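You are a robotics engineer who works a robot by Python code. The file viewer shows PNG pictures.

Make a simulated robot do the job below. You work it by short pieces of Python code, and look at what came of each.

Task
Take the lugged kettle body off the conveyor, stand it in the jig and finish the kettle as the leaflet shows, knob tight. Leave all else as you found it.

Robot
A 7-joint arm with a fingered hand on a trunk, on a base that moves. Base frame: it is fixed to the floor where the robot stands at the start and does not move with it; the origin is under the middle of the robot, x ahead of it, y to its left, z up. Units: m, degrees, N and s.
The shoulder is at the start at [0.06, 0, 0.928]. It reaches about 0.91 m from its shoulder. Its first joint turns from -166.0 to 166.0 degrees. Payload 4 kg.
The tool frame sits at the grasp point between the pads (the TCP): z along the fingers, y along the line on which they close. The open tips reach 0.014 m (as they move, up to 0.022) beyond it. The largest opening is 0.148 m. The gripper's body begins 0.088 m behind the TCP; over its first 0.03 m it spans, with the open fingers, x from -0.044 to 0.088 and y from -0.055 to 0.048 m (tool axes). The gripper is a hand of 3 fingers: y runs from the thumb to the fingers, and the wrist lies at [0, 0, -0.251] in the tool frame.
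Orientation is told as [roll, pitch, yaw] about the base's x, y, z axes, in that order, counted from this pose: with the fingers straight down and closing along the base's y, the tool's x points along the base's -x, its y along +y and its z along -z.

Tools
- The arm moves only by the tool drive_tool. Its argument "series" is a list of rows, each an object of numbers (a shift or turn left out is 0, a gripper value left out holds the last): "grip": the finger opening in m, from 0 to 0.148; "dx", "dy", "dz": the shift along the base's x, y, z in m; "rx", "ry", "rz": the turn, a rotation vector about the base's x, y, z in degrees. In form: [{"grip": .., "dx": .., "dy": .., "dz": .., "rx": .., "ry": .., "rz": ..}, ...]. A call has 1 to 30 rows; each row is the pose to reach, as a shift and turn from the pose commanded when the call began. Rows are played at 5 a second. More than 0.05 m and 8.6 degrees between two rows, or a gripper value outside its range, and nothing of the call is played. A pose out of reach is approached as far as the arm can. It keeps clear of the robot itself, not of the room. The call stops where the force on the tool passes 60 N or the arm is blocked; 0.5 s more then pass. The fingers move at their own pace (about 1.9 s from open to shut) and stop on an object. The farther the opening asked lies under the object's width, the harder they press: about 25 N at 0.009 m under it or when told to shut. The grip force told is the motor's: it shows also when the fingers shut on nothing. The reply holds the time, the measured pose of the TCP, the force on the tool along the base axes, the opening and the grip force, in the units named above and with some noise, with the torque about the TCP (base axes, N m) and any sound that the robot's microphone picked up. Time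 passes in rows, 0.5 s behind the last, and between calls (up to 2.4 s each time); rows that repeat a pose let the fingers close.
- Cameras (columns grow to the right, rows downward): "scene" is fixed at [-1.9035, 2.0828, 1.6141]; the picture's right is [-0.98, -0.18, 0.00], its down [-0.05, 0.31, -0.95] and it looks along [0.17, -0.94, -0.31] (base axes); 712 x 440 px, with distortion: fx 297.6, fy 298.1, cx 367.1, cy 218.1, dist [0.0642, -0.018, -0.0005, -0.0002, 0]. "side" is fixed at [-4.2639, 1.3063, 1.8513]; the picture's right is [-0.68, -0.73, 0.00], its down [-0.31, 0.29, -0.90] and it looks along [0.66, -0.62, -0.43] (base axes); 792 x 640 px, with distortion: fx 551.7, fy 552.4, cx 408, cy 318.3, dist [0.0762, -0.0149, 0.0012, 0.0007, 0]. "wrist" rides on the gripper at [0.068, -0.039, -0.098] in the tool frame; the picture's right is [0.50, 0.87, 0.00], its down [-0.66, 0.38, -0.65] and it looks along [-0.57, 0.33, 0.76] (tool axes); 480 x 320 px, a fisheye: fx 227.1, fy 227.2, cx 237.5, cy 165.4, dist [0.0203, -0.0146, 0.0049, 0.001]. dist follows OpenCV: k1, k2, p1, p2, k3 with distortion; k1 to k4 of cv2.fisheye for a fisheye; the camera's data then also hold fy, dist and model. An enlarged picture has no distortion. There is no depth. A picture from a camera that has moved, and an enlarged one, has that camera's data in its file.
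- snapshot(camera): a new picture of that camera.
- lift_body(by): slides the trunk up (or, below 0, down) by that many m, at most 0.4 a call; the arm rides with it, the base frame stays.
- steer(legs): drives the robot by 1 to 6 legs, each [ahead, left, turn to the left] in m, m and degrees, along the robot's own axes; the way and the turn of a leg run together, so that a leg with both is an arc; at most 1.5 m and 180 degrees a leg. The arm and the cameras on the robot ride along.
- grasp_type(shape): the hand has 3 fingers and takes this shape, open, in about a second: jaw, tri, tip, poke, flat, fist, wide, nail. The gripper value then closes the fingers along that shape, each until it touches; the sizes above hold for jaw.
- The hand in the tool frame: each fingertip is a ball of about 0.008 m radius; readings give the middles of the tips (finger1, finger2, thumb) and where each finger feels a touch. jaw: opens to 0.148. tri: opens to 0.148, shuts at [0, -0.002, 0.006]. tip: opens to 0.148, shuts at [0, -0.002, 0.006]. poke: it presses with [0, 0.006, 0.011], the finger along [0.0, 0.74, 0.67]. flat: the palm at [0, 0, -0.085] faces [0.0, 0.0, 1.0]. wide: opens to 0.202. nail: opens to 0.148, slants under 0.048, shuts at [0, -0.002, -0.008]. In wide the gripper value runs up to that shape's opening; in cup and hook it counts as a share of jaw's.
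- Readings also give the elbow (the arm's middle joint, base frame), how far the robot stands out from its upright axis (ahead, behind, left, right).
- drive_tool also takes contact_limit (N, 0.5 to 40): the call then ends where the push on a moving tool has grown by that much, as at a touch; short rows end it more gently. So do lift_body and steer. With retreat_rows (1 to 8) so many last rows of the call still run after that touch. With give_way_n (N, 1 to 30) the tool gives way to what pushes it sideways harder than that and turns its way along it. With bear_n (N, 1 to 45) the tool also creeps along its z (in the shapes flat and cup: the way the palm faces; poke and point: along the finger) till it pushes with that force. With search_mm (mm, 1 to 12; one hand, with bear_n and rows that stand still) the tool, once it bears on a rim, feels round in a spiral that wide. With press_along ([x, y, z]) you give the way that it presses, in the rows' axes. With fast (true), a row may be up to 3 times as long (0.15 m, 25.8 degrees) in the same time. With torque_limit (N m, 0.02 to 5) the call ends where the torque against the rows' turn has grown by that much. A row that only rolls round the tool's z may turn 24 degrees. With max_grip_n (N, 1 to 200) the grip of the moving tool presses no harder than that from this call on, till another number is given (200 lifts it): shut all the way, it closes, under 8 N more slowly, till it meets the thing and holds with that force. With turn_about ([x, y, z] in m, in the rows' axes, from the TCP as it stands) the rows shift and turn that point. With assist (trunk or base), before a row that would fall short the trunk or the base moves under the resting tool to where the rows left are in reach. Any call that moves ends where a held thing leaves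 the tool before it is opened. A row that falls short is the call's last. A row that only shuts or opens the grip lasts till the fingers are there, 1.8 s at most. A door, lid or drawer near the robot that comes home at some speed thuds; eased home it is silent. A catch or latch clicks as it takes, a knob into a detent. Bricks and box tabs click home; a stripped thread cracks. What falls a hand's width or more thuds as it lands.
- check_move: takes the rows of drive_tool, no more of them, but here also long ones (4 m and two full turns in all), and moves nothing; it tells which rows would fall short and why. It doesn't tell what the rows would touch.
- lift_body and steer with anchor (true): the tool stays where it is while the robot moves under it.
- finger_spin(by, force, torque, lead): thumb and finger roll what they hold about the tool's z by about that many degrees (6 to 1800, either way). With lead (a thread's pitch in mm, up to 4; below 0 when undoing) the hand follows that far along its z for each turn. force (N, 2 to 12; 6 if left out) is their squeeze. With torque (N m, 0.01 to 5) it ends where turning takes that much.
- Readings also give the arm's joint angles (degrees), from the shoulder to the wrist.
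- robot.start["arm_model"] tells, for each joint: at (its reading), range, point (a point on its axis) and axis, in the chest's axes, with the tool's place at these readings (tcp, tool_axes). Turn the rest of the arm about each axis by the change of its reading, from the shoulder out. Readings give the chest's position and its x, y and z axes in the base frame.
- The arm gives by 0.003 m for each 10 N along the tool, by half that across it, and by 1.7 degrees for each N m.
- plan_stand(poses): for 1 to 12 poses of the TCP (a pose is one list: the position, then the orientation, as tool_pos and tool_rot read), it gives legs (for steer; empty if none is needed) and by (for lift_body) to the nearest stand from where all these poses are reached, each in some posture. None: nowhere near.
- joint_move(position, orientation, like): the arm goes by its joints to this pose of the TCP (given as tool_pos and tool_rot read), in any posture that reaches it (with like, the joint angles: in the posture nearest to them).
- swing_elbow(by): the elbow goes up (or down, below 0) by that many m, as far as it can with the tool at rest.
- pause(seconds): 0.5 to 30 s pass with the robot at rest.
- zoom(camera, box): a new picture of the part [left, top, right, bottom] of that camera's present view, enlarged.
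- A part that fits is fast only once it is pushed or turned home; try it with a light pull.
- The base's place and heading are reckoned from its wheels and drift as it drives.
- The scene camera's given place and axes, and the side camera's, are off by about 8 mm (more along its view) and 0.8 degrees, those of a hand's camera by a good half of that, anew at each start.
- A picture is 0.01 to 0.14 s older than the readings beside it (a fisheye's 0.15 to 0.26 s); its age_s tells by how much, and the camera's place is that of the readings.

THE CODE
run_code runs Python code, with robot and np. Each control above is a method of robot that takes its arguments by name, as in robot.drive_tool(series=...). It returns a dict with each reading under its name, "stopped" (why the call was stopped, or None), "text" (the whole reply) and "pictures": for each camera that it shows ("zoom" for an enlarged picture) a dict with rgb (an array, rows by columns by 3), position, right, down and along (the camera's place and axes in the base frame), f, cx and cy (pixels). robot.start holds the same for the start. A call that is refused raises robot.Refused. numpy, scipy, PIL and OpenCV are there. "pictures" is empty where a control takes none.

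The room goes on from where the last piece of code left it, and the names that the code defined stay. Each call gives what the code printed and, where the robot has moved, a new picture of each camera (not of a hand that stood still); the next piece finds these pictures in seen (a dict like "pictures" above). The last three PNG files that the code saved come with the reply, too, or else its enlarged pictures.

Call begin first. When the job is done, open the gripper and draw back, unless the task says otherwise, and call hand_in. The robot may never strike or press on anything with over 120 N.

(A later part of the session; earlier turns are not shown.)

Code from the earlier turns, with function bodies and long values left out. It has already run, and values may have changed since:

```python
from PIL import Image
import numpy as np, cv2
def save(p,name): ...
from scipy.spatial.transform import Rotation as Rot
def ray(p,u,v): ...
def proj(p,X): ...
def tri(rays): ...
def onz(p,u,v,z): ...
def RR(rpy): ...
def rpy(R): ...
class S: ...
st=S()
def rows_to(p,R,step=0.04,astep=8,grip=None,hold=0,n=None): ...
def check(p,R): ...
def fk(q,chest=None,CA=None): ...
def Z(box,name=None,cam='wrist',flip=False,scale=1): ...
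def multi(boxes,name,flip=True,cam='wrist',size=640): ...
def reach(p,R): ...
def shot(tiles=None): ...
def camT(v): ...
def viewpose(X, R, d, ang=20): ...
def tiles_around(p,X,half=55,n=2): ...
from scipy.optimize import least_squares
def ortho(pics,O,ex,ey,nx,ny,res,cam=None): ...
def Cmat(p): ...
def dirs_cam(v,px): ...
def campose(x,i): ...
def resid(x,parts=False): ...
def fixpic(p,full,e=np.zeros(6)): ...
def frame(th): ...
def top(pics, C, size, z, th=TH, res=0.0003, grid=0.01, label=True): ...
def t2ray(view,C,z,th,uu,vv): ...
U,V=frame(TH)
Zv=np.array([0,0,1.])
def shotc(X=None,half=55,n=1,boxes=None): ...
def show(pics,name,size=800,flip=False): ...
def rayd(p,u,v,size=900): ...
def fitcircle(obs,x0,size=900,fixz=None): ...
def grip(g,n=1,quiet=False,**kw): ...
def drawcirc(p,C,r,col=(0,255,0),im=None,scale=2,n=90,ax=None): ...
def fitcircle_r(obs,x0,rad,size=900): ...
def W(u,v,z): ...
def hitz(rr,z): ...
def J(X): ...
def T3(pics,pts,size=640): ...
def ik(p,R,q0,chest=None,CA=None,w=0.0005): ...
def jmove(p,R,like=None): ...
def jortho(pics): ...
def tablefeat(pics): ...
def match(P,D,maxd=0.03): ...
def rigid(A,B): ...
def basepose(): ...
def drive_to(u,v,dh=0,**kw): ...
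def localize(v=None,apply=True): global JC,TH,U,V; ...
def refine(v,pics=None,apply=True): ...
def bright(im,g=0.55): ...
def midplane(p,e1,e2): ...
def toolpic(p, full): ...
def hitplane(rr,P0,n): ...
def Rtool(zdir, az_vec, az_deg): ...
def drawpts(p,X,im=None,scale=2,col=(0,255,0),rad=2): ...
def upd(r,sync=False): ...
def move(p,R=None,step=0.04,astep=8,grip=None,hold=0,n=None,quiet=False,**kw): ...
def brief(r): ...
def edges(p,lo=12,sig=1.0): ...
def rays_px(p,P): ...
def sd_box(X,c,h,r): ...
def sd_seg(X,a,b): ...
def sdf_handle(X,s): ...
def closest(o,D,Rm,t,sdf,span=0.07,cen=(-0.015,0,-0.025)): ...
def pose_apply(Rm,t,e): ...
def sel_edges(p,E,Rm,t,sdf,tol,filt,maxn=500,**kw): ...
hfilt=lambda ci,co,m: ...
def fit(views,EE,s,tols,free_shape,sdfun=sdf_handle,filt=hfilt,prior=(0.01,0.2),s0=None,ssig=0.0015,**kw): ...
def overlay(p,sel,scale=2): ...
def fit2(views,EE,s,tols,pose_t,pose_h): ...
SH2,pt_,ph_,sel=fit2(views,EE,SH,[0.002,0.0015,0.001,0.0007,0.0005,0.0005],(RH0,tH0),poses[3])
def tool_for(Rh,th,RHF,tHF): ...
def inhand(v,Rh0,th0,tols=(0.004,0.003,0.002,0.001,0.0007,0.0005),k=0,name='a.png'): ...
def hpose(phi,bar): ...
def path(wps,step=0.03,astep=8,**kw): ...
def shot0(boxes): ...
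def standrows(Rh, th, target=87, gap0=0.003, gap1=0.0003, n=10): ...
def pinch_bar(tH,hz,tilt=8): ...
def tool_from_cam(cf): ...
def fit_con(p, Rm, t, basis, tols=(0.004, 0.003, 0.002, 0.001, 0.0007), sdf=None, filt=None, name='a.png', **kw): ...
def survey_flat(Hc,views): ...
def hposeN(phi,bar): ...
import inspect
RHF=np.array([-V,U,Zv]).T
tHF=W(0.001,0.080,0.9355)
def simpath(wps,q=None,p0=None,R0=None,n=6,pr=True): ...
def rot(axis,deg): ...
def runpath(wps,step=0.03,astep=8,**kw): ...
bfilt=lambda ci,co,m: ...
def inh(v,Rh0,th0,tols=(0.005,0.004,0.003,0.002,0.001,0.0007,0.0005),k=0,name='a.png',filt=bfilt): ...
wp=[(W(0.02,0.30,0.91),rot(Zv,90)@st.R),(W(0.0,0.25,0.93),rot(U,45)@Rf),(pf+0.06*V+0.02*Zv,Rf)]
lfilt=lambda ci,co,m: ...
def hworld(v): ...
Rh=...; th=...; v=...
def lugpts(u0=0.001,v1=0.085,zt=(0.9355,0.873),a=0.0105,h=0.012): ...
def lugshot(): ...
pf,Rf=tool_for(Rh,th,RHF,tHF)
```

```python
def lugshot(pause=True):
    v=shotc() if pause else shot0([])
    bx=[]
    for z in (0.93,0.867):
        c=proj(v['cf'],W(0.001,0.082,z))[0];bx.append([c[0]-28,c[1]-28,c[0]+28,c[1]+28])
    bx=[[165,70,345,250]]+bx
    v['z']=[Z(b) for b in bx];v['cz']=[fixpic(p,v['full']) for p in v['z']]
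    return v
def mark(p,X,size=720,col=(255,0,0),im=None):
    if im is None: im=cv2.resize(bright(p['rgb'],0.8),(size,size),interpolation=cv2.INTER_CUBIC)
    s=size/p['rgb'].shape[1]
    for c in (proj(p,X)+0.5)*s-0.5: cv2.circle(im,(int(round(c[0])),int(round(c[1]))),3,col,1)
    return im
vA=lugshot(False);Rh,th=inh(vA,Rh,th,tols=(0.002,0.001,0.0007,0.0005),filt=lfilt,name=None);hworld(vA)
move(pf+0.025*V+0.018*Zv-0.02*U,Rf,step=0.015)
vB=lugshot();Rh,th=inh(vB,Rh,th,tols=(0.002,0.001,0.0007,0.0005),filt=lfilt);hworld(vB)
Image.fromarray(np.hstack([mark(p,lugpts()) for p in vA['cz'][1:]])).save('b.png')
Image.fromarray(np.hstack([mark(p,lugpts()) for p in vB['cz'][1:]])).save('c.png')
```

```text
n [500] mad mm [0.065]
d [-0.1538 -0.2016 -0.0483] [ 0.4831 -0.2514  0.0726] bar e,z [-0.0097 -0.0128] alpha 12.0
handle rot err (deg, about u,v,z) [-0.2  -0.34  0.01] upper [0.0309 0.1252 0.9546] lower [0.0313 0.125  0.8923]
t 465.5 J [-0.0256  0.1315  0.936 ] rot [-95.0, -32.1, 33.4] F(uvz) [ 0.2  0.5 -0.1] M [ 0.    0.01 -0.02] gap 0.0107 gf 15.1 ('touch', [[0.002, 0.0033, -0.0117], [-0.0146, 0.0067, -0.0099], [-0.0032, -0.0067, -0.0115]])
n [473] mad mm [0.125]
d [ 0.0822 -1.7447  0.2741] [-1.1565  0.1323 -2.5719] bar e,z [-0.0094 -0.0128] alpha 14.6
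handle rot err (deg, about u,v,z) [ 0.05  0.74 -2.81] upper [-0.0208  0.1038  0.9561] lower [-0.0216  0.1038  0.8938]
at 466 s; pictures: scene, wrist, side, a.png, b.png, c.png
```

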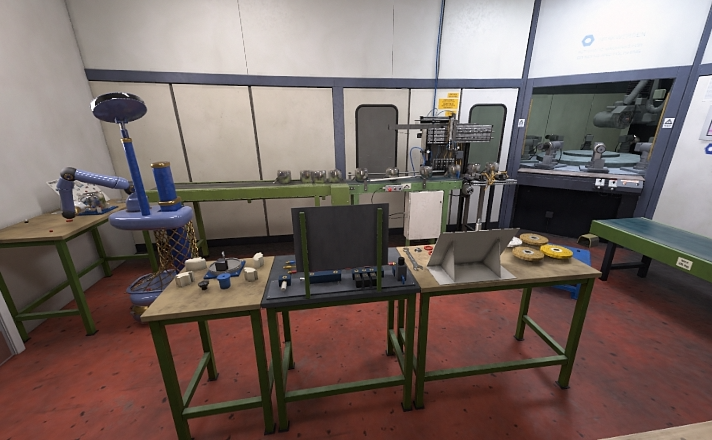

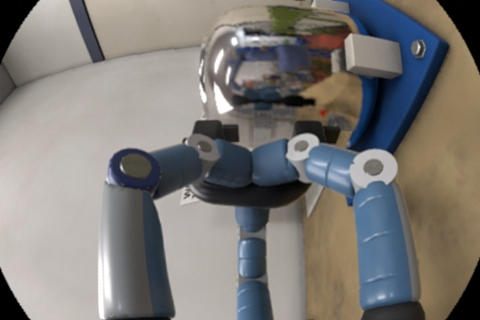

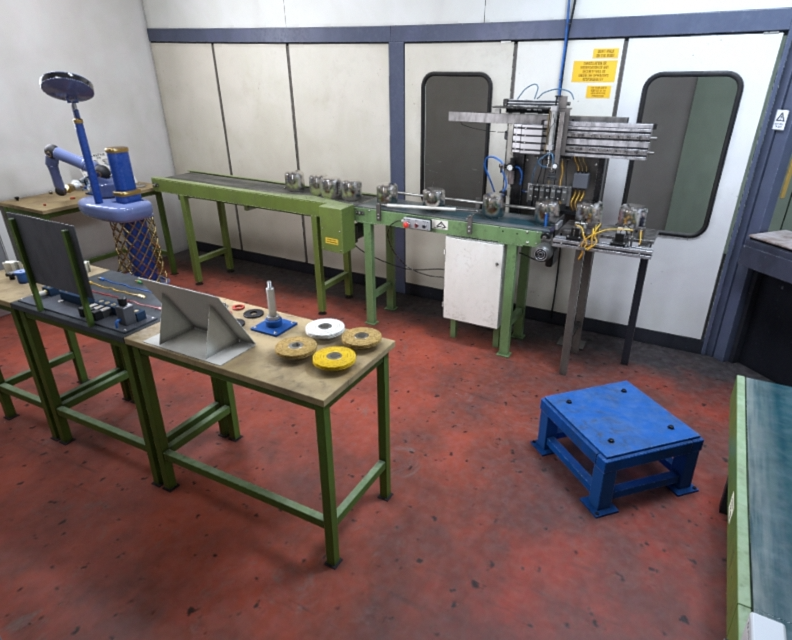

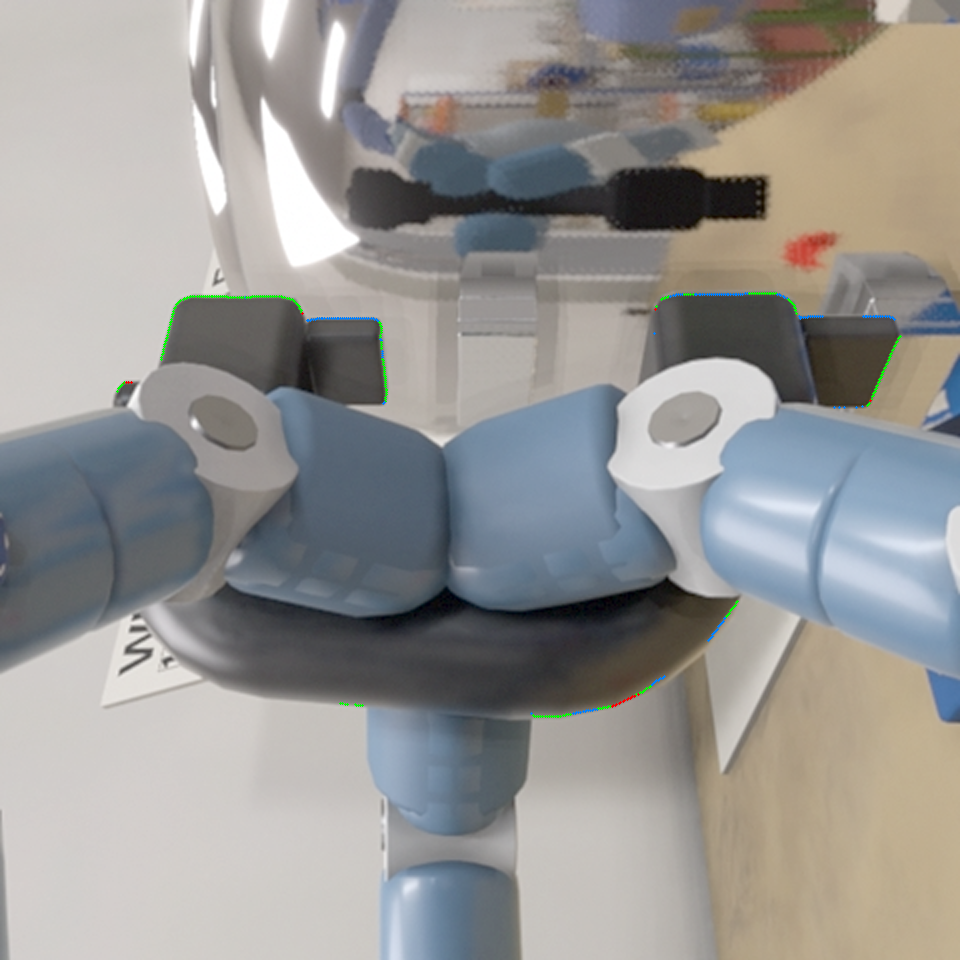

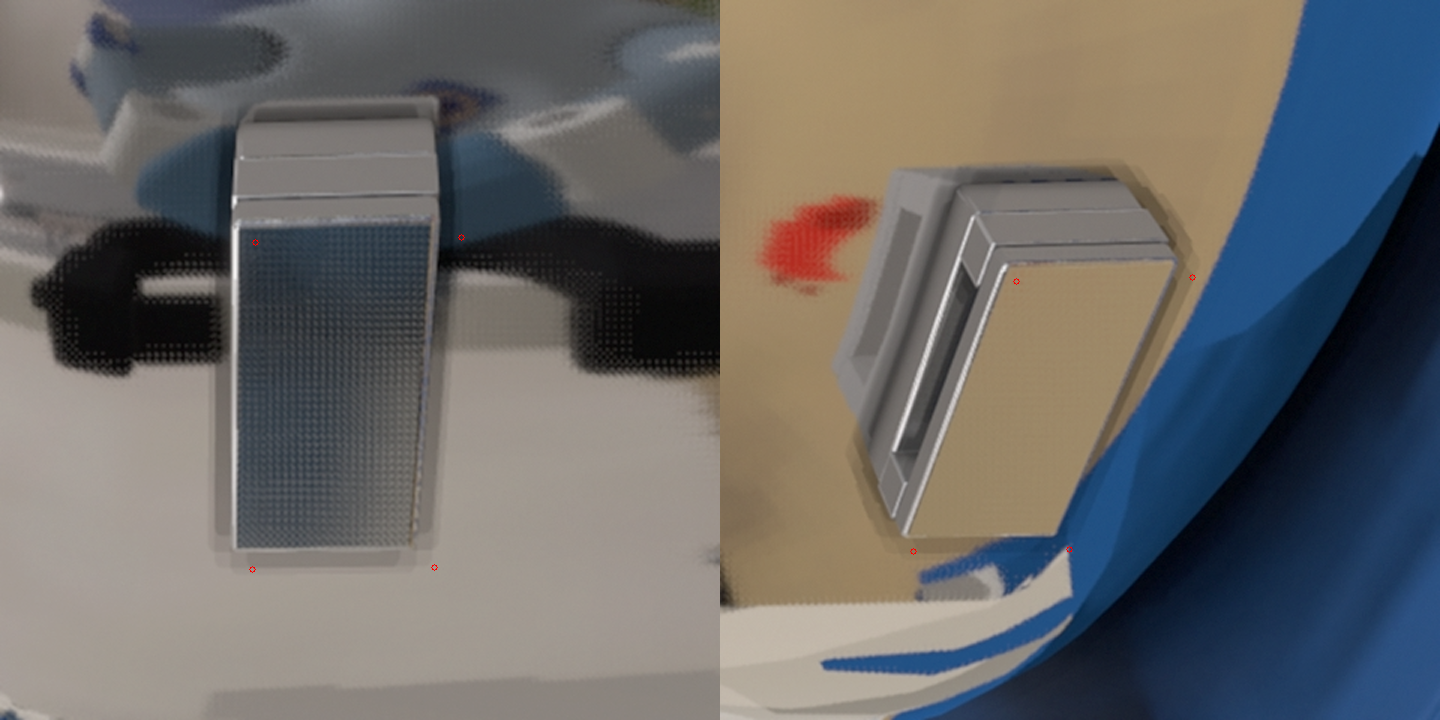

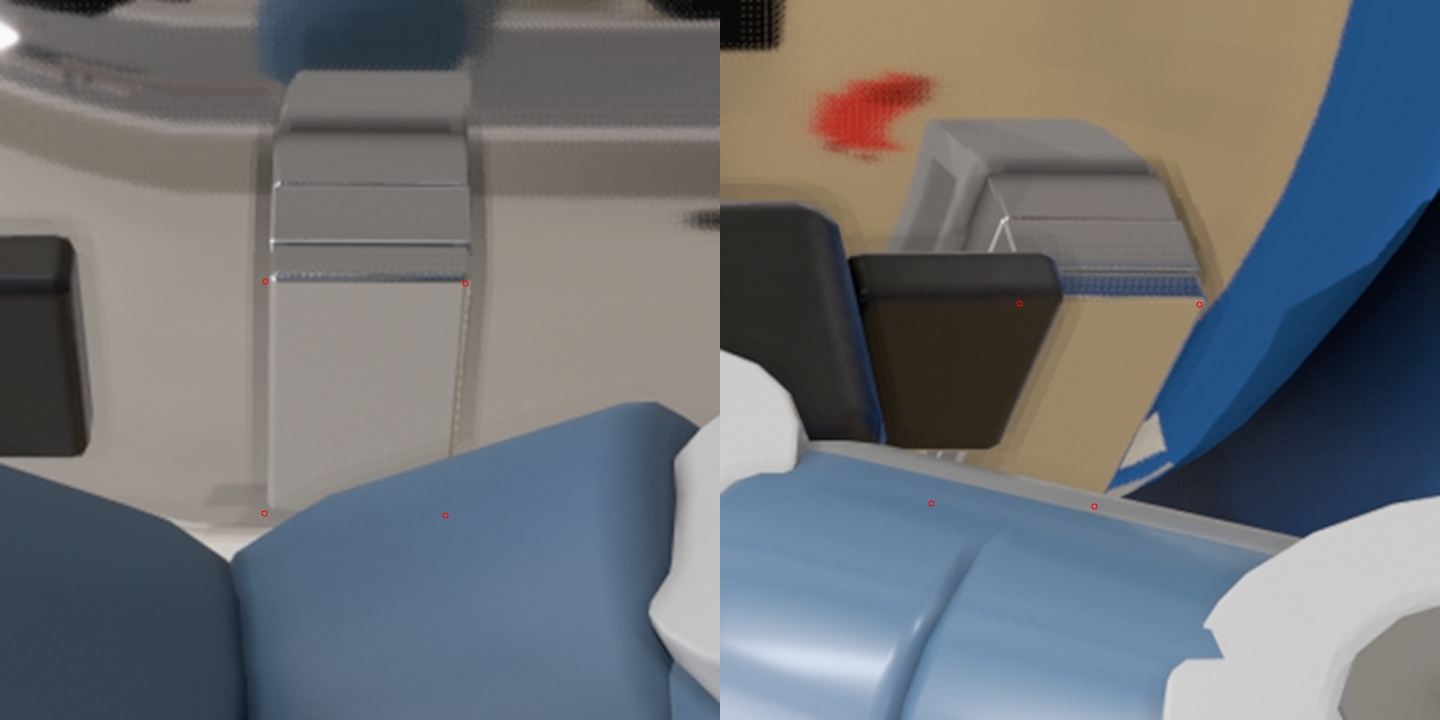

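```python
def px(p,xy,size=720):
    s=size/p['rgb'].shape[1];return (np.array(xy,float)+0.5)/s-0.5
SP=0.0623
def lugmodel(d):
    a,h,sa,so,si=d   # half width, height, slot half length, slot outer and inner (from outer face)
    m={}
    for k,z in (('U',0),('L',-SP)):
        m[k+'nt']=[-a,0,z];m[k+'nb']=[-a,0,z-h];m[k+'ft']=[a,0,z];m[k+'fb']=[a,0,z-h]
        m[k+'sno']=[-sa,-so,z];m[k+'sni']=[-sa,-si,z];m[k+'sfo']=[sa,-so,z];m[k+'sfi']=[sa,-si,z]
        m[k+'no']=[-a,-so,z];m[k+'ni']=[-a,-si,z];m[k+'nob']=[-a,-so,z-h];m[k+'nib']=[-a,-si,z-h]
    return {k:np.array(x) for k,x in m.items()}
obsA={'Unt':(235,224),'Unb':(438,218),'Uft':(234,549),'Ufb':(416,547),'Uno':(235,200),'Uni':(237,158),'Unob':(439,194),'Unib':(437,153),
      'Lnt':(284,262),'Lnb':(457,260),'Lft':(183,536),'Lfb':(337,535),'Lsno':(258,287),'Lsni':(240,260),'Lsfo':(194,456),'Lsfi':(172,452),'Lno':(275,246),'Lni':(257,213),'Lnob':(448,243),'Lnib':(428,210)}
obsB={'Unt':(271,280),'Unb':(470,280),'Uno':(271,243),'Uni':(275,185),'Unob':(471,243),'Unib':(468,185),'Lnb':(486,297),'Lni':(286,218),'Lnib':(456,220),'Lnob':(478,271)}
B3=np.array([U,V,Zv]).T
def lugres(v,obs,Rl,tl,d):
    m=lugmodel(d);out=[]
    for k,xy in obs.items():
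        p=v['cz'][1 if k[0]=='U' else 2];out.append(proj(p,tl+Rl@m[k])[0]-px(p,xy))
    return np.concatenate(out)
t0=W(0.001,0.085,0.9355);d0=np.array([0.0105,0.012,0.008,0.0028,0.0072])
def f(x):
    Rl=B3@Rot.from_rotvec(x[6:9]).as_matrix()
    return np.r_[lugres(vA,obsA,Rl,t0+x[:3],d0+x[9:]),lugres(vB,obsB,Rl,t0+x[3:6],d0+x[9:]),x[6:8]/0.005,x[8]/0.03]
s=least_squares(f,np.zeros(14),x_scale=0.001);x=s.x
print(J(t0+x[:3]),J(t0+x[3:6]),np.degrees(x[6:9]),(d0+x[9:])*1000,np.std(s.fun))
print(np.sqrt(np.diag(np.linalg.inv(s.jac.T@s.jac)))*1000*np.std(s.fun))
DL=d0+x[9:]
```

```text
[-0.0006  0.0856  0.9367] [-0.0002  0.0856  0.9351] [-0.1337 -0.0219 -0.7932] [10.3515 11.8403  7.0192  3.1157  7.9797] 2.094333823115271
[ 0.3695  0.3344  0.0769  0.4966  0.3144  0.0899  4.5642  2.8455 12.3952
  0.0889  0.0789  0.1196  0.1633  0.1937]
at 466 s; pictures: none, as the robot has not moved
```

```python
obsA['Lsfo']=(185,484)
s=least_squares(f,np.zeros(14),x_scale=0.001);x=s.x
print(J(t0+x[:3]),J(t0+x[3:6]),np.degrees(x[6:9]),(d0+x[9:])*1000,np.std(s.fun))
DL=d0+x[9:]
slot=t0+(x[:3]+x[3:6])/2-V*(DL[3]+DL[4])/2;print('slot',J(slot))
tHF=slot.copy()
pf,Rf=tool_for(Rh,th,RHF,tHF)
runpath([(pf+0.02*V+0.017*Zv,Rf),(pf+0.008*V+0.017*Zv,Rf)],step=0.004,astep=2)
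v=lugshot();Rh,th=inh(v,Rh,th,tols=(0.003,0.002,0.001,0.0007,0.0005),filt=lfilt);hworld(v)
LP=lambda:lugpts(J(slot)[0],J(slot)[1]+(DL[3]+DL[4])/2,(slot[2],slot[2]-SP),DL[0],DL[1])
Image.fromarray(np.hstack([mark(p,LP()) for p in v['cz'][1:]])).save('b.png')
```

```text
[-0.0005  0.0855  0.9367] [-0.0001  0.0856  0.9351] [-0.109  -0.0862 -0.665 ] [10.4466 11.8753  7.5305  2.8345  7.9372] 0.9987133367575538
slot [-0.0003  0.0801  0.9359]
t 468.4 J [-0.0075  0.1146  0.9329] rot [-95.3, -32.5, 35.8] F(uvz) [ 0.3  0.5 -1.1] M [ 0.03  0.01 -0.03] gap 0.0111 gf 15.1 ('touch', [[0.0023, -0.0001, -0.0101], [-0.0144, 0.0066, -0.0104], [-0.0007, -0.0052, -0.0106]])
n [485] mad mm [0.128]
d [-0.3603 -2.1696 -0.0082] [ 0.1625 -0.1484 -2.7416] bar e,z [-0.0094 -0.0131] alpha 17.3
handle rot err (deg, about u,v,z) [-0.25  0.12 -3.21] upper [-0.0039  0.0879  0.9536] lower [-0.0041  0.0877  0.8913]
at 469 s; pictures: scene, wrist, side, a.png, b.png
```

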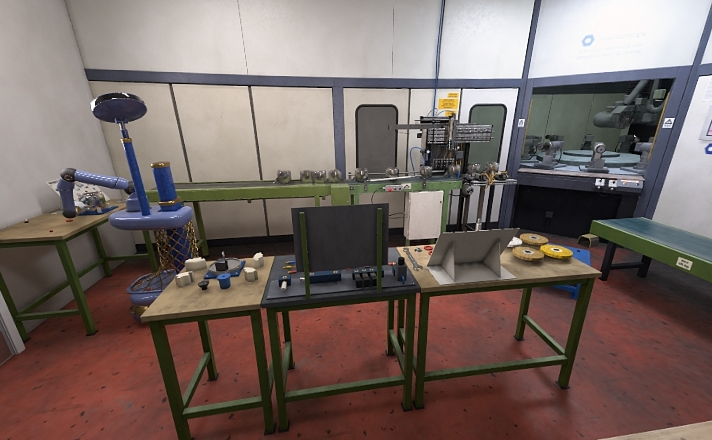

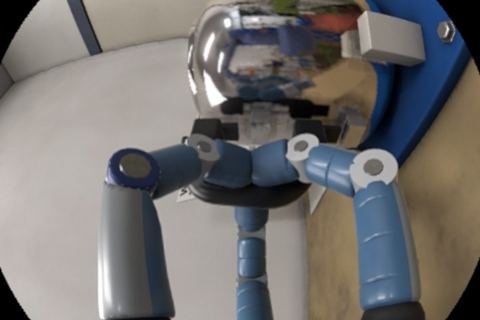

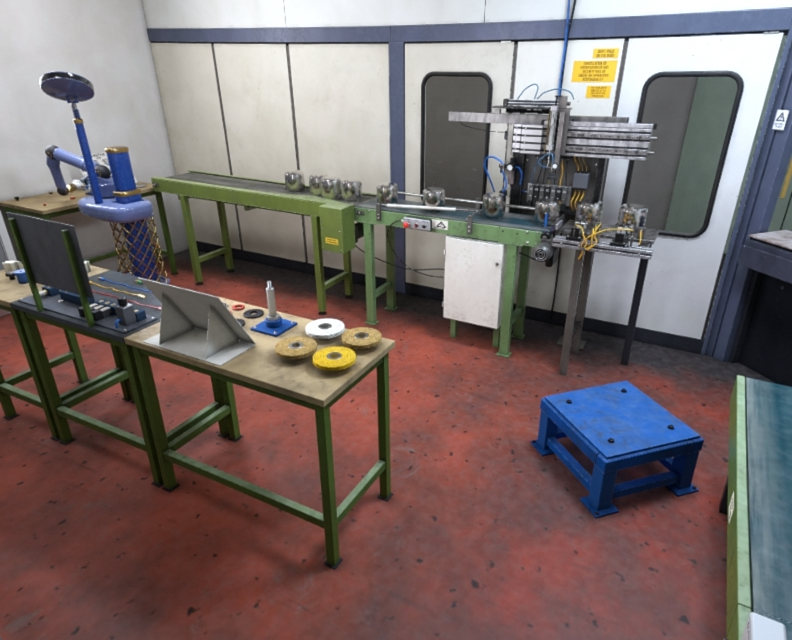

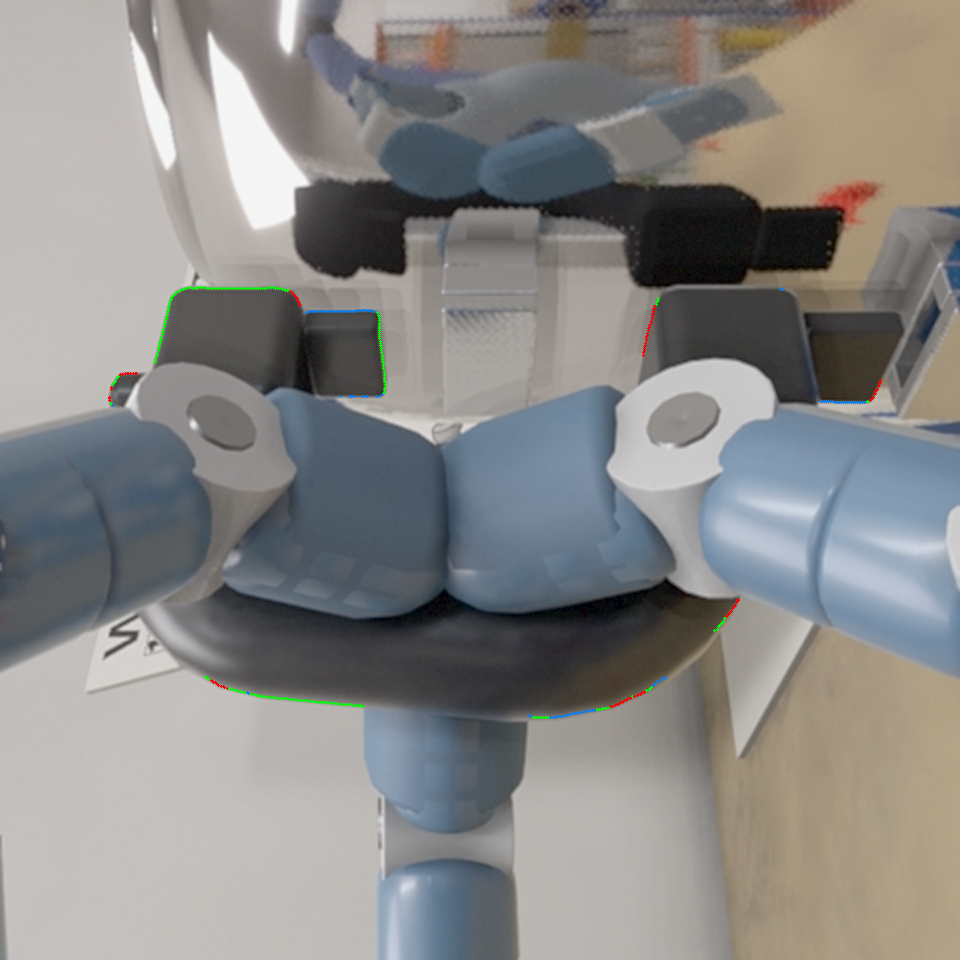

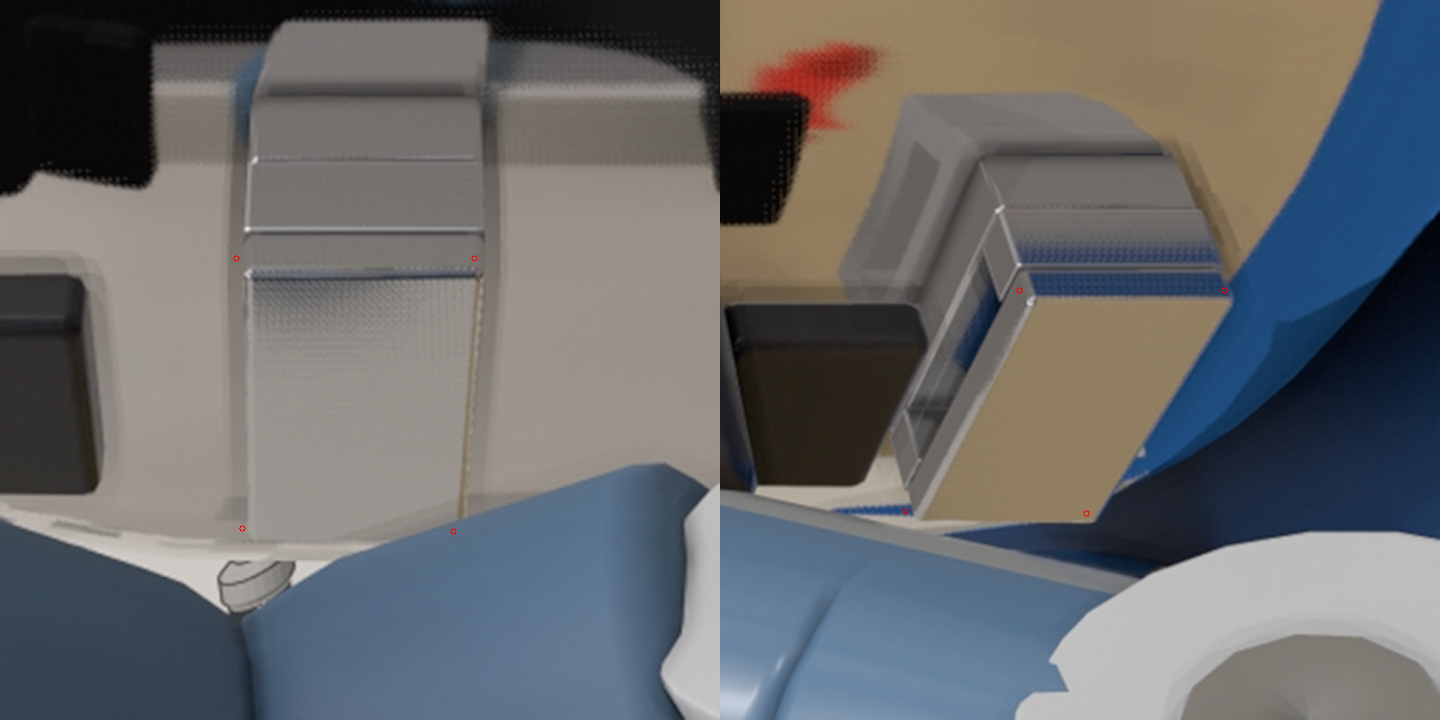

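```python
def lugfit(v,obs):
    def f(x):
        return np.r_[lugres(v,obs,B3@Rot.from_rotvec(x[3:6]).as_matrix(),t0+x[:3],DL),x[3:5]/0.01,(x[5]+0.008)/0.01]
    s=least_squares(f,np.zeros(6),x_scale=0.001);x=s.x;Rl=B3@Rot.from_rotvec(x[3:6]).as_matrix()
    sl=t0+x[:3]+Rl@[0,-(DL[3]+DL[4])/2,0];print('slot',J(sl),'rot',np.round(np.degrees(x[3:]),2),'res',round(np.std(s.fun),2))
    return np.array([-Rl[:,1],Rl[:,0],Rl[:,2]]).T,sl
def rel(v,RL,tL):
    Rt=RR(v['rot']);Rw=Rt@Rh;tw=v['pos']+Rt@th
    Bl=np.array([RL[:,1],-RL[:,0],RL[:,2]]).T
    print('rel mm upper',np.round((tw-tL)@Bl*1000,2),'lower',np.round((tw+Rw@[0,0,-SP]-(tL+RL@[0,0,-SP]))@Bl*1000,2),'rot',np.round(np.degrees(Rot.from_matrix(Rw@RL.T).as_rotvec())@Bl,2))
    return Rw,tw
def target(v,RL,tL,off):
    # commanded pose that puts the handle at the slot frame + off(u,v,z)
    Rw,tw=rel(v,RL,tL);Bl=np.array([RL[:,1],-RL[:,0],RL[:,2]]).T
    dR=RL@Rw.T;goal=tL+Bl@np.array(off)
    p=goal+dR@(v['pos']-tw)
    return st.p+(p-v['pos']),dR@st.R
obs={'Unt':(247,275),'Unb':(483,275),'Uft':(248,541),'Uno':(247,231),'Uni':(254,160),'Unob':(484,231),'Unib':(478,158),'Lnt':(312,298),'Lnb':(511,298),'Lft':(199,520),'Lfb':(375,522),'Lno':(300,266),'Lni':(280,209),'Lnob':(500,265),'Lnib':(482,209)}
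RL,tL=lugfit(v,obs)
p,R=target(v,RL,tL,[0,0.0008,0.0145])
print(J(p)-J(st.p))
move(p,R,n=5)
hf2=lambda ci,co,m:(ci.max(1)<110)&(ci[:,2]-ci[:,0]<14)&(co[:,2]-co[:,0]<8)&(co[:,0]>110)&(m>5)
v=lugshot();Rh,th=inh(v,Rh,th,tols=(0.002,0.001,0.0007,0.0005),filt=hf2);rel(v,RL,tL)
slot=tL
Image.fromarray(np.hstack([mark(p,LP()) for p in v['cz'][1:]])).save('b.png')
```

```text
slot [-0.0002  0.0809  0.9354] rot [-0.14  0.03 -0.21] res 1.44
rel mm upper [-3.75  6.92 18.23] lower [-3.85  6.81 18.23] rot [-0.11  0.09 -3.  ]
[ 0.0024 -0.0063 -0.0037]
t 470.1 J [-0.0039  0.108   0.929 ] rot [-95.3, -33.0, 39.1] F(uvz) [-1.2 -0.7 -0.2] M [-0.04  0.04  0.  ] gap 0.0109 gf 15.3 ('touch', [[0.0008, 0.0003, -0.0103], [-0.0139, 0.0075, -0.0094], [-0.0008, -0.0057, -0.0102]])
n [390] mad mm [0.12]
d [0.5556 0.592  0.1391] [-0.6191  0.85   -0.4651] bar e,z [-0.01   -0.0126] alpha 17.8
rel mm upper [ 1.78  0.1  14.46] lower [ 1.67  1.04 14.47] rot [ 0.86  0.11 -0.12]
at 471 s; pictures: scene, wrist, side, a.png, b.png
```

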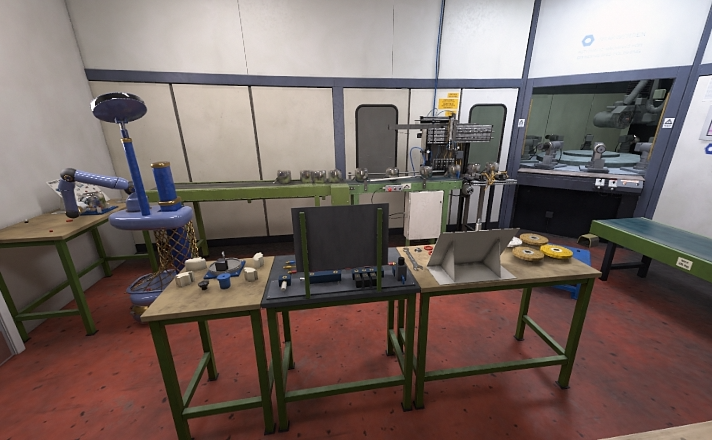

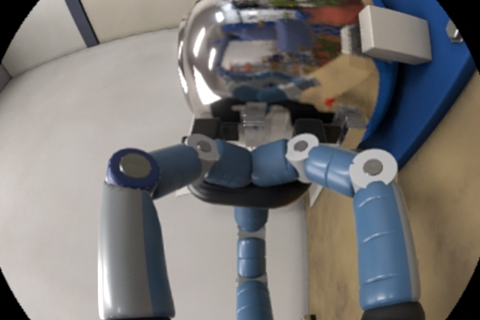

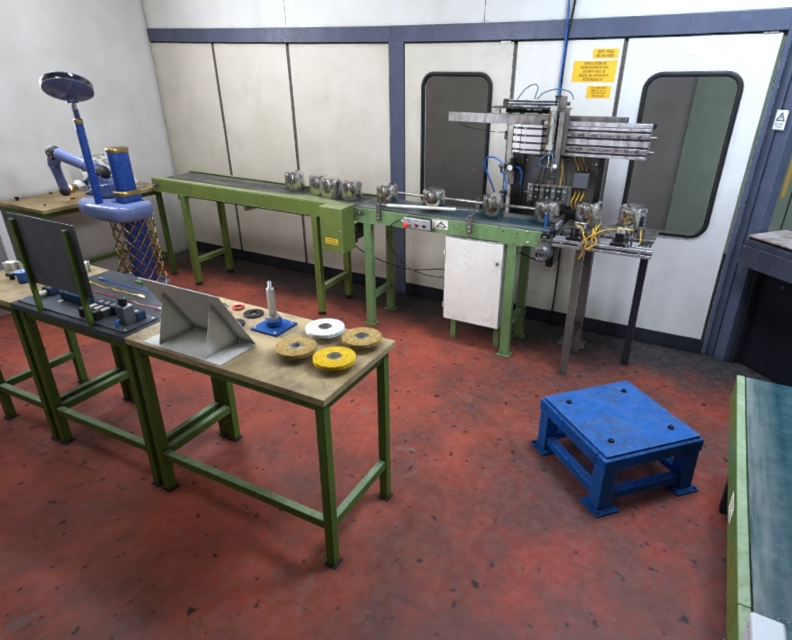

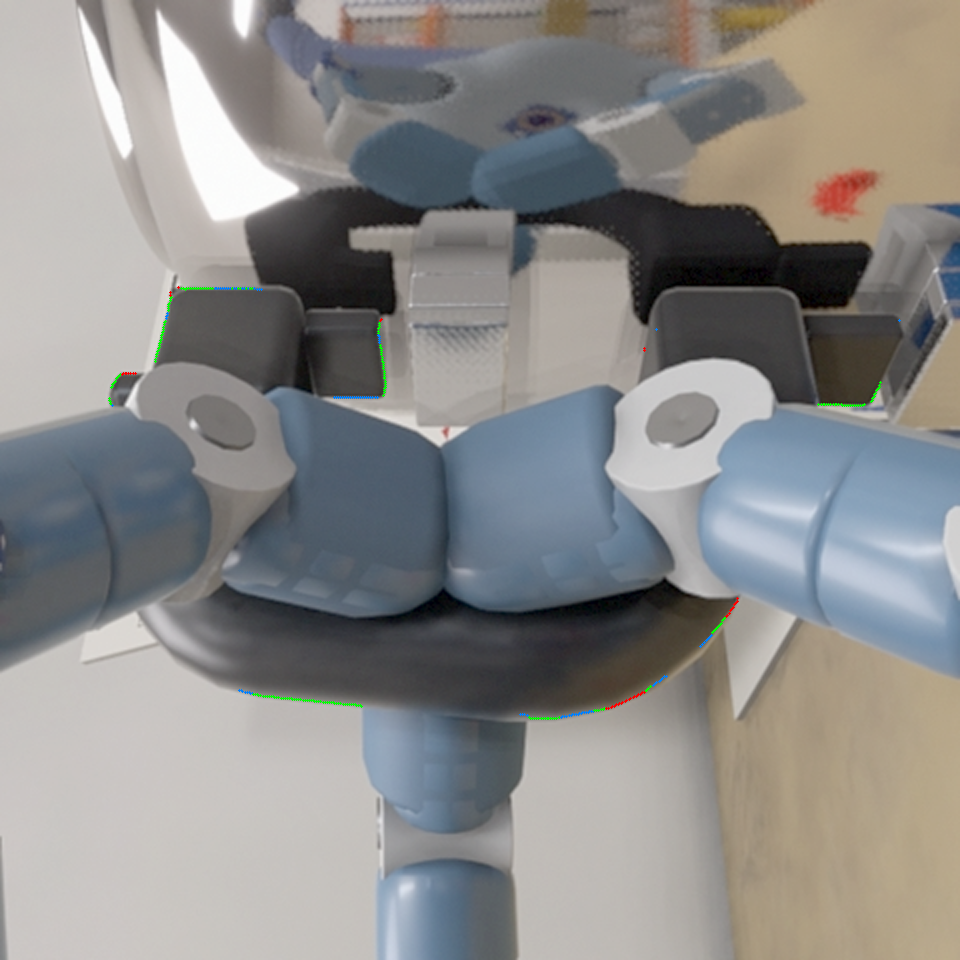

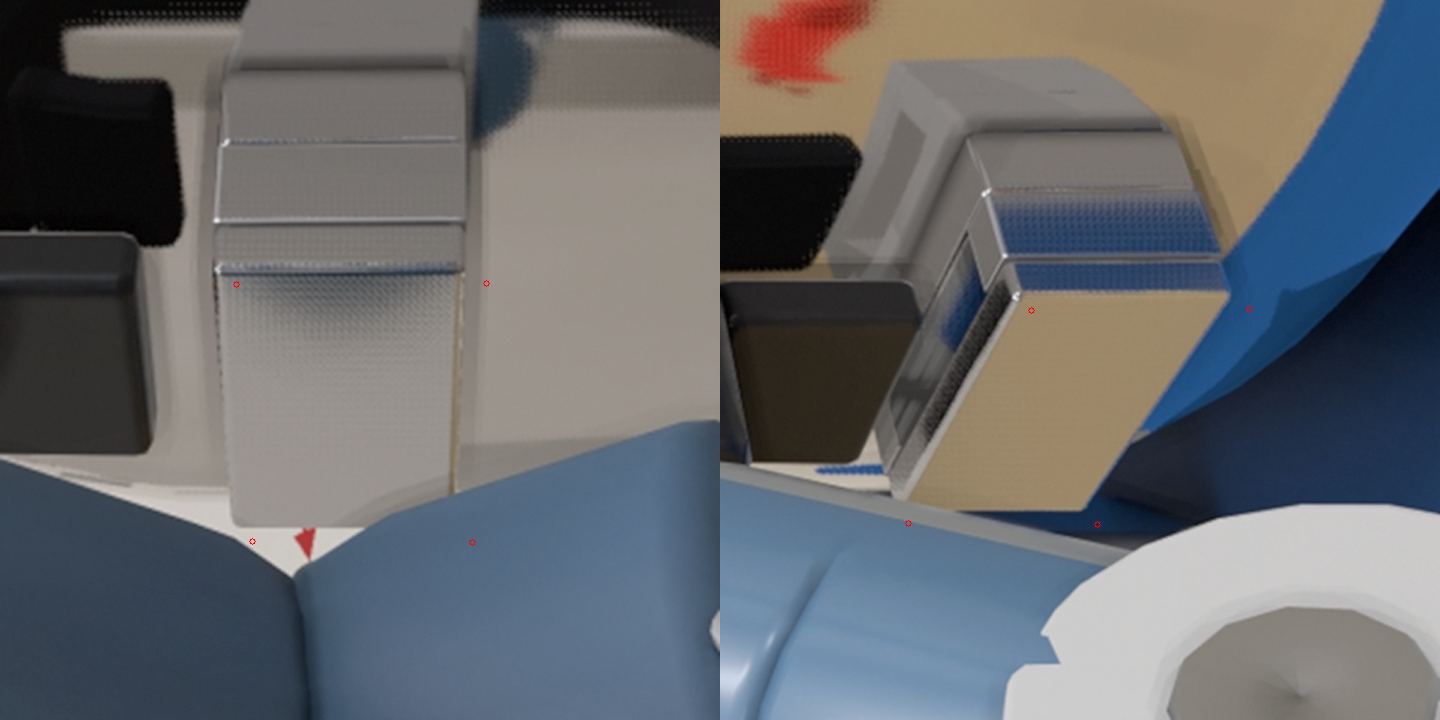

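```python
obs={'Unt':(217,272),'Unb':(464,270),'Uft':(231,527),'Uno':(215,221),'Uni':(224,143),'Unob':(465,221),'Unib':(461,140),'Lnt':(298,292),'Lnb':(509,292),'Lft':(180,510),'Lfb':(364,510),'Lno':(282,259),'Lni':(266,191),'Lnob':(501,258),'Lnib':(478,190)}
RL,tL=lugfit(v,obs);Rw,tw=rel(v,RL,tL)
def boxl(p,im,Rm,t,lo,hi,col,size=720):
    s=size/p['rgb'].shape[1];C=np.array([[x,y,z] for x in (lo[0],hi[0]) for y in (lo[1],hi[1]) for z in (lo[2],hi[2])])
    q=(proj(p,t+C@Rm.T)+0.5)*s-0.5
    for i in range(8):
        for b in (1,2,4):
            if not i&b: cv2.line(im,tuple(np.round(q[i]*8).astype(int)),tuple(np.round(q[i|b]*8).astype(int)),col,1,cv2.LINE_AA,3)
def ov(v,RL,tL,Rw,tw,name='b.png'):
    ims=[]
    for p,z,l in zip(v['cz'][1:],(0,-SP),SH2[8:10]):
        im=cv2.resize(bright(p['rgb'],0.6),(720,720),interpolation=cv2.INTER_CUBIC)
        boxl(p,im,Rw,tw,[-SH2[6],-SH2[7],z-l],[SH2[6],SH2[7],z],(0,255,0))
        w=(DL[4]-DL[3])/2;boxl(p,im,RL,tL,[-w,-DL[2],z],[w,DL[2],z],(255,0,0));ims.append(im)
    Image.fromarray(np.hstack(ims)).save(name)
ov(v,RL,tL,Rw,tw)
```

```text
slot [-0.0009  0.0805  0.9364] rot [-0.08  0.09 -0.15] res 1.54
rel mm upper [ 2.48  0.54 13.45] lower [ 2.43  1.42 13.45] rot [ 0.81  0.05 -0.18]
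at 471 s; pictures: b.png
```

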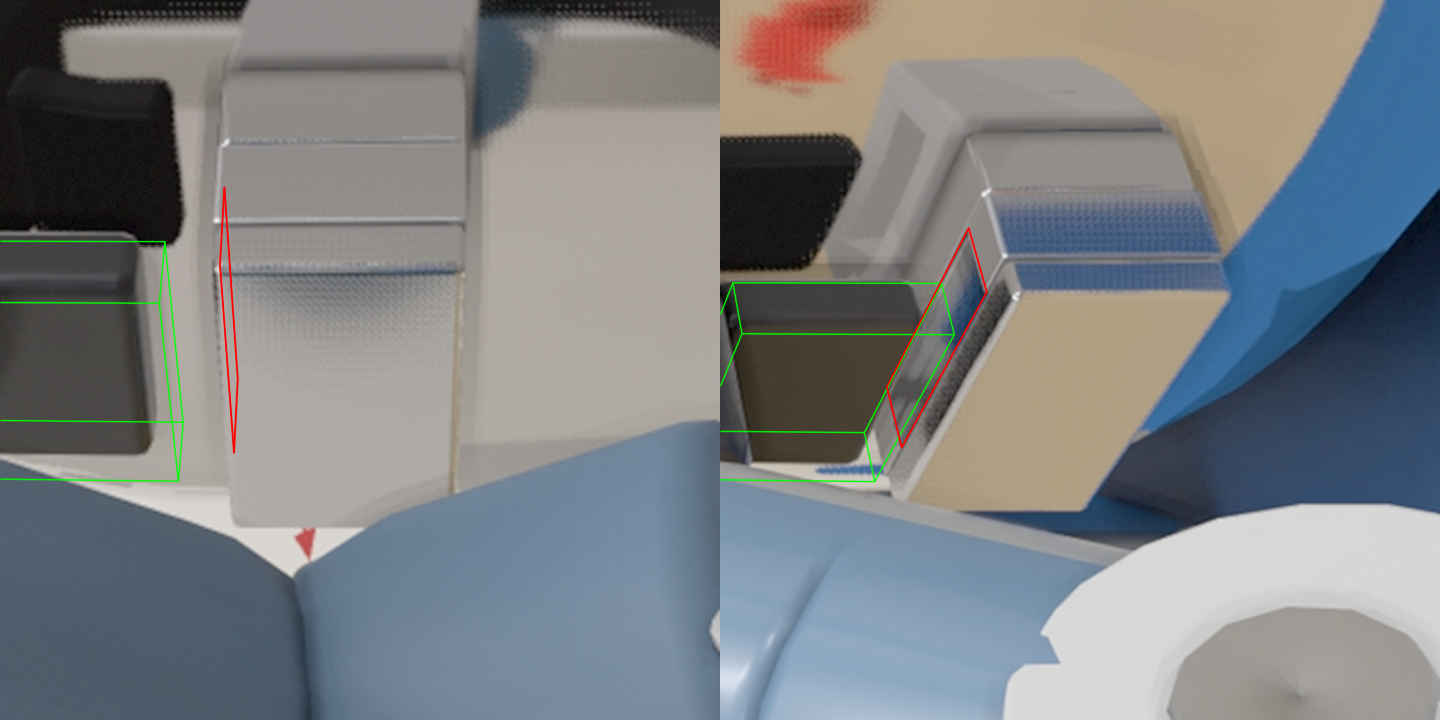

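```python
def rel(v,RL,tL):
    pt,Rt=tool_from_cam(v['cf']);Rw=Rt@Rh;tw=pt+Rt@th
    Bl=np.array([RL[:,1],-RL[:,0],RL[:,2]]).T
    print('rel mm upper',np.round((tw-tL)@Bl*1000,2),'lower',np.round((tw+Rw@[0,0,-SP]-(tL+RL@[0,0,-SP]))@Bl*1000,2),'rot',np.round(np.degrees(Rot.from_matrix(Rw@RL.T).as_rotvec())@Bl,2))
    return Rw,tw
def target(v,RL,tL,off):
    Rw,tw=rel(v,RL,tL);Bl=np.array([RL[:,1],-RL[:,0],RL[:,2]]).T;pt,Rt=tool_from_cam(v['cf'])
    dR=RL@Rw.T;goal=tL+Bl@np.array(off)
    return st.p+(goal+dR@(pt-tw)-pt),dR@st.R
Rw,tw=rel(v,RL,tL);ov(v,RL,tL,Rw,tw)
print(J(tool_from_cam(v['cf'])[0]),J(v['pos']),J(st.p))
```

```text
rel mm upper [ 1.57  0.06 15.09] lower [ 1.32  0.98 15.09] rot [ 0.84  0.23 -0.14]
[-0.005   0.1077  0.9308] [-0.004   0.1081  0.9291] [-0.0039  0.1089  0.9286]
at 471 s; pictures: b.png
```

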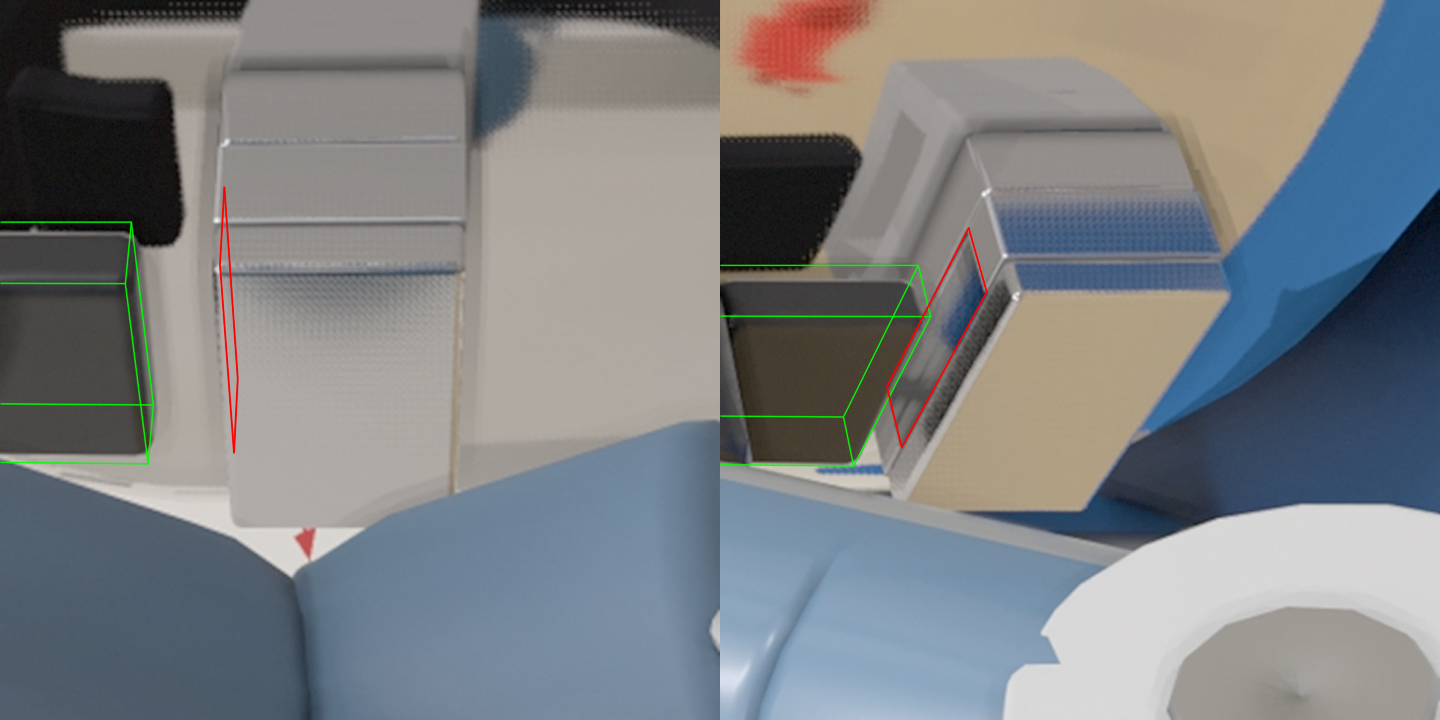

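```python
def tong_centre(v,Rw,tw,k):
    p=v['cz'][1+k];z=(0,-SP)[k]-SH2[8+k]+0.001
    q=(proj(p,tw+np.array([[SH2[6],-SH2[7],z],[-SH2[6],SH2[7],z]])@Rw.T)+0.5)*1.5-0.5
    return q[:,1].mean()
def adjust(v,yc):
    global Rh,th
    pt,Rt=tool_from_cam(v['cf']);Rw=Rt@Rh;tw=pt+Rt@th
    d=tw-v['cf']['position'];d[2]=0;d/=np.linalg.norm(d);n=np.cross(Zv,d)
    def ap(x): return Rot.from_rotvec(d*x[1]).as_matrix()@Rw,tw+n*x[0]
    s=least_squares(lambda x:[tong_centre(v,*ap(x),k)-yc[k] for k in (0,1)],[0,0],x_scale=0.001)
    R2,t2=ap(s.x);print('adj',s.x[0]*1000,np.degrees(s.x[1]));Rh=Rt.T@R2;th=(t2-pt)@Rt
adjust(v,(344.5,372))
p,R=target(v,RL,tL,[0,0.0,0.0135])
print(J(p)-J(st.p))
move(p,R,n=4)
v=lugshot();Rh2,th2=inh(v,Rh,th,tols=(0.002,0.001,0.0007,0.0005),filt=hf2)
Rw,tw=rel(v,RL,tL);ov(v,RL,tL,Rw,tw,'c.png')
Image.fromarray(np.hstack([mark(p,LP()[:1]) for p in v['cz'][1:]])).save('b.png')
```

```text
adj 0.0632907710575245 0.2875688259797598
rel mm upper [ 1.62  0.1  15.09] lower [ 1.57  1.27 15.09] rot [ 1.06  0.05 -0.14]
[-0.0017 -0.0005 -0.0021]
t 471.5 J [-0.0057  0.1098  0.9273] rot [-96.4, -32.3, 39.8] F(uvz) [-0.   0.2 -0.7] M [ 0.   -0.02 -0.03] gap 0.011 gf 14.7 ('touch', [[0.0017, -0.001, -0.0109], [-0.014, 0.0075, -0.0097], [-0.0005, -0.0062, -0.0082]])
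n [312] mad mm [0.134]
d [-1.2221 -0.3517 -0.6099] [-2.1429  0.8653  4.2515] bar e,z [-0.0066 -0.0153] alpha 13.7
rel mm upper [ 0.24  0.78 12.15] lower [ 0.02  0.78 12.13] rot [-0.    0.21 -0.13]
at 472 s; pictures: scene, wrist, side, a.png, c.png, b.png
```

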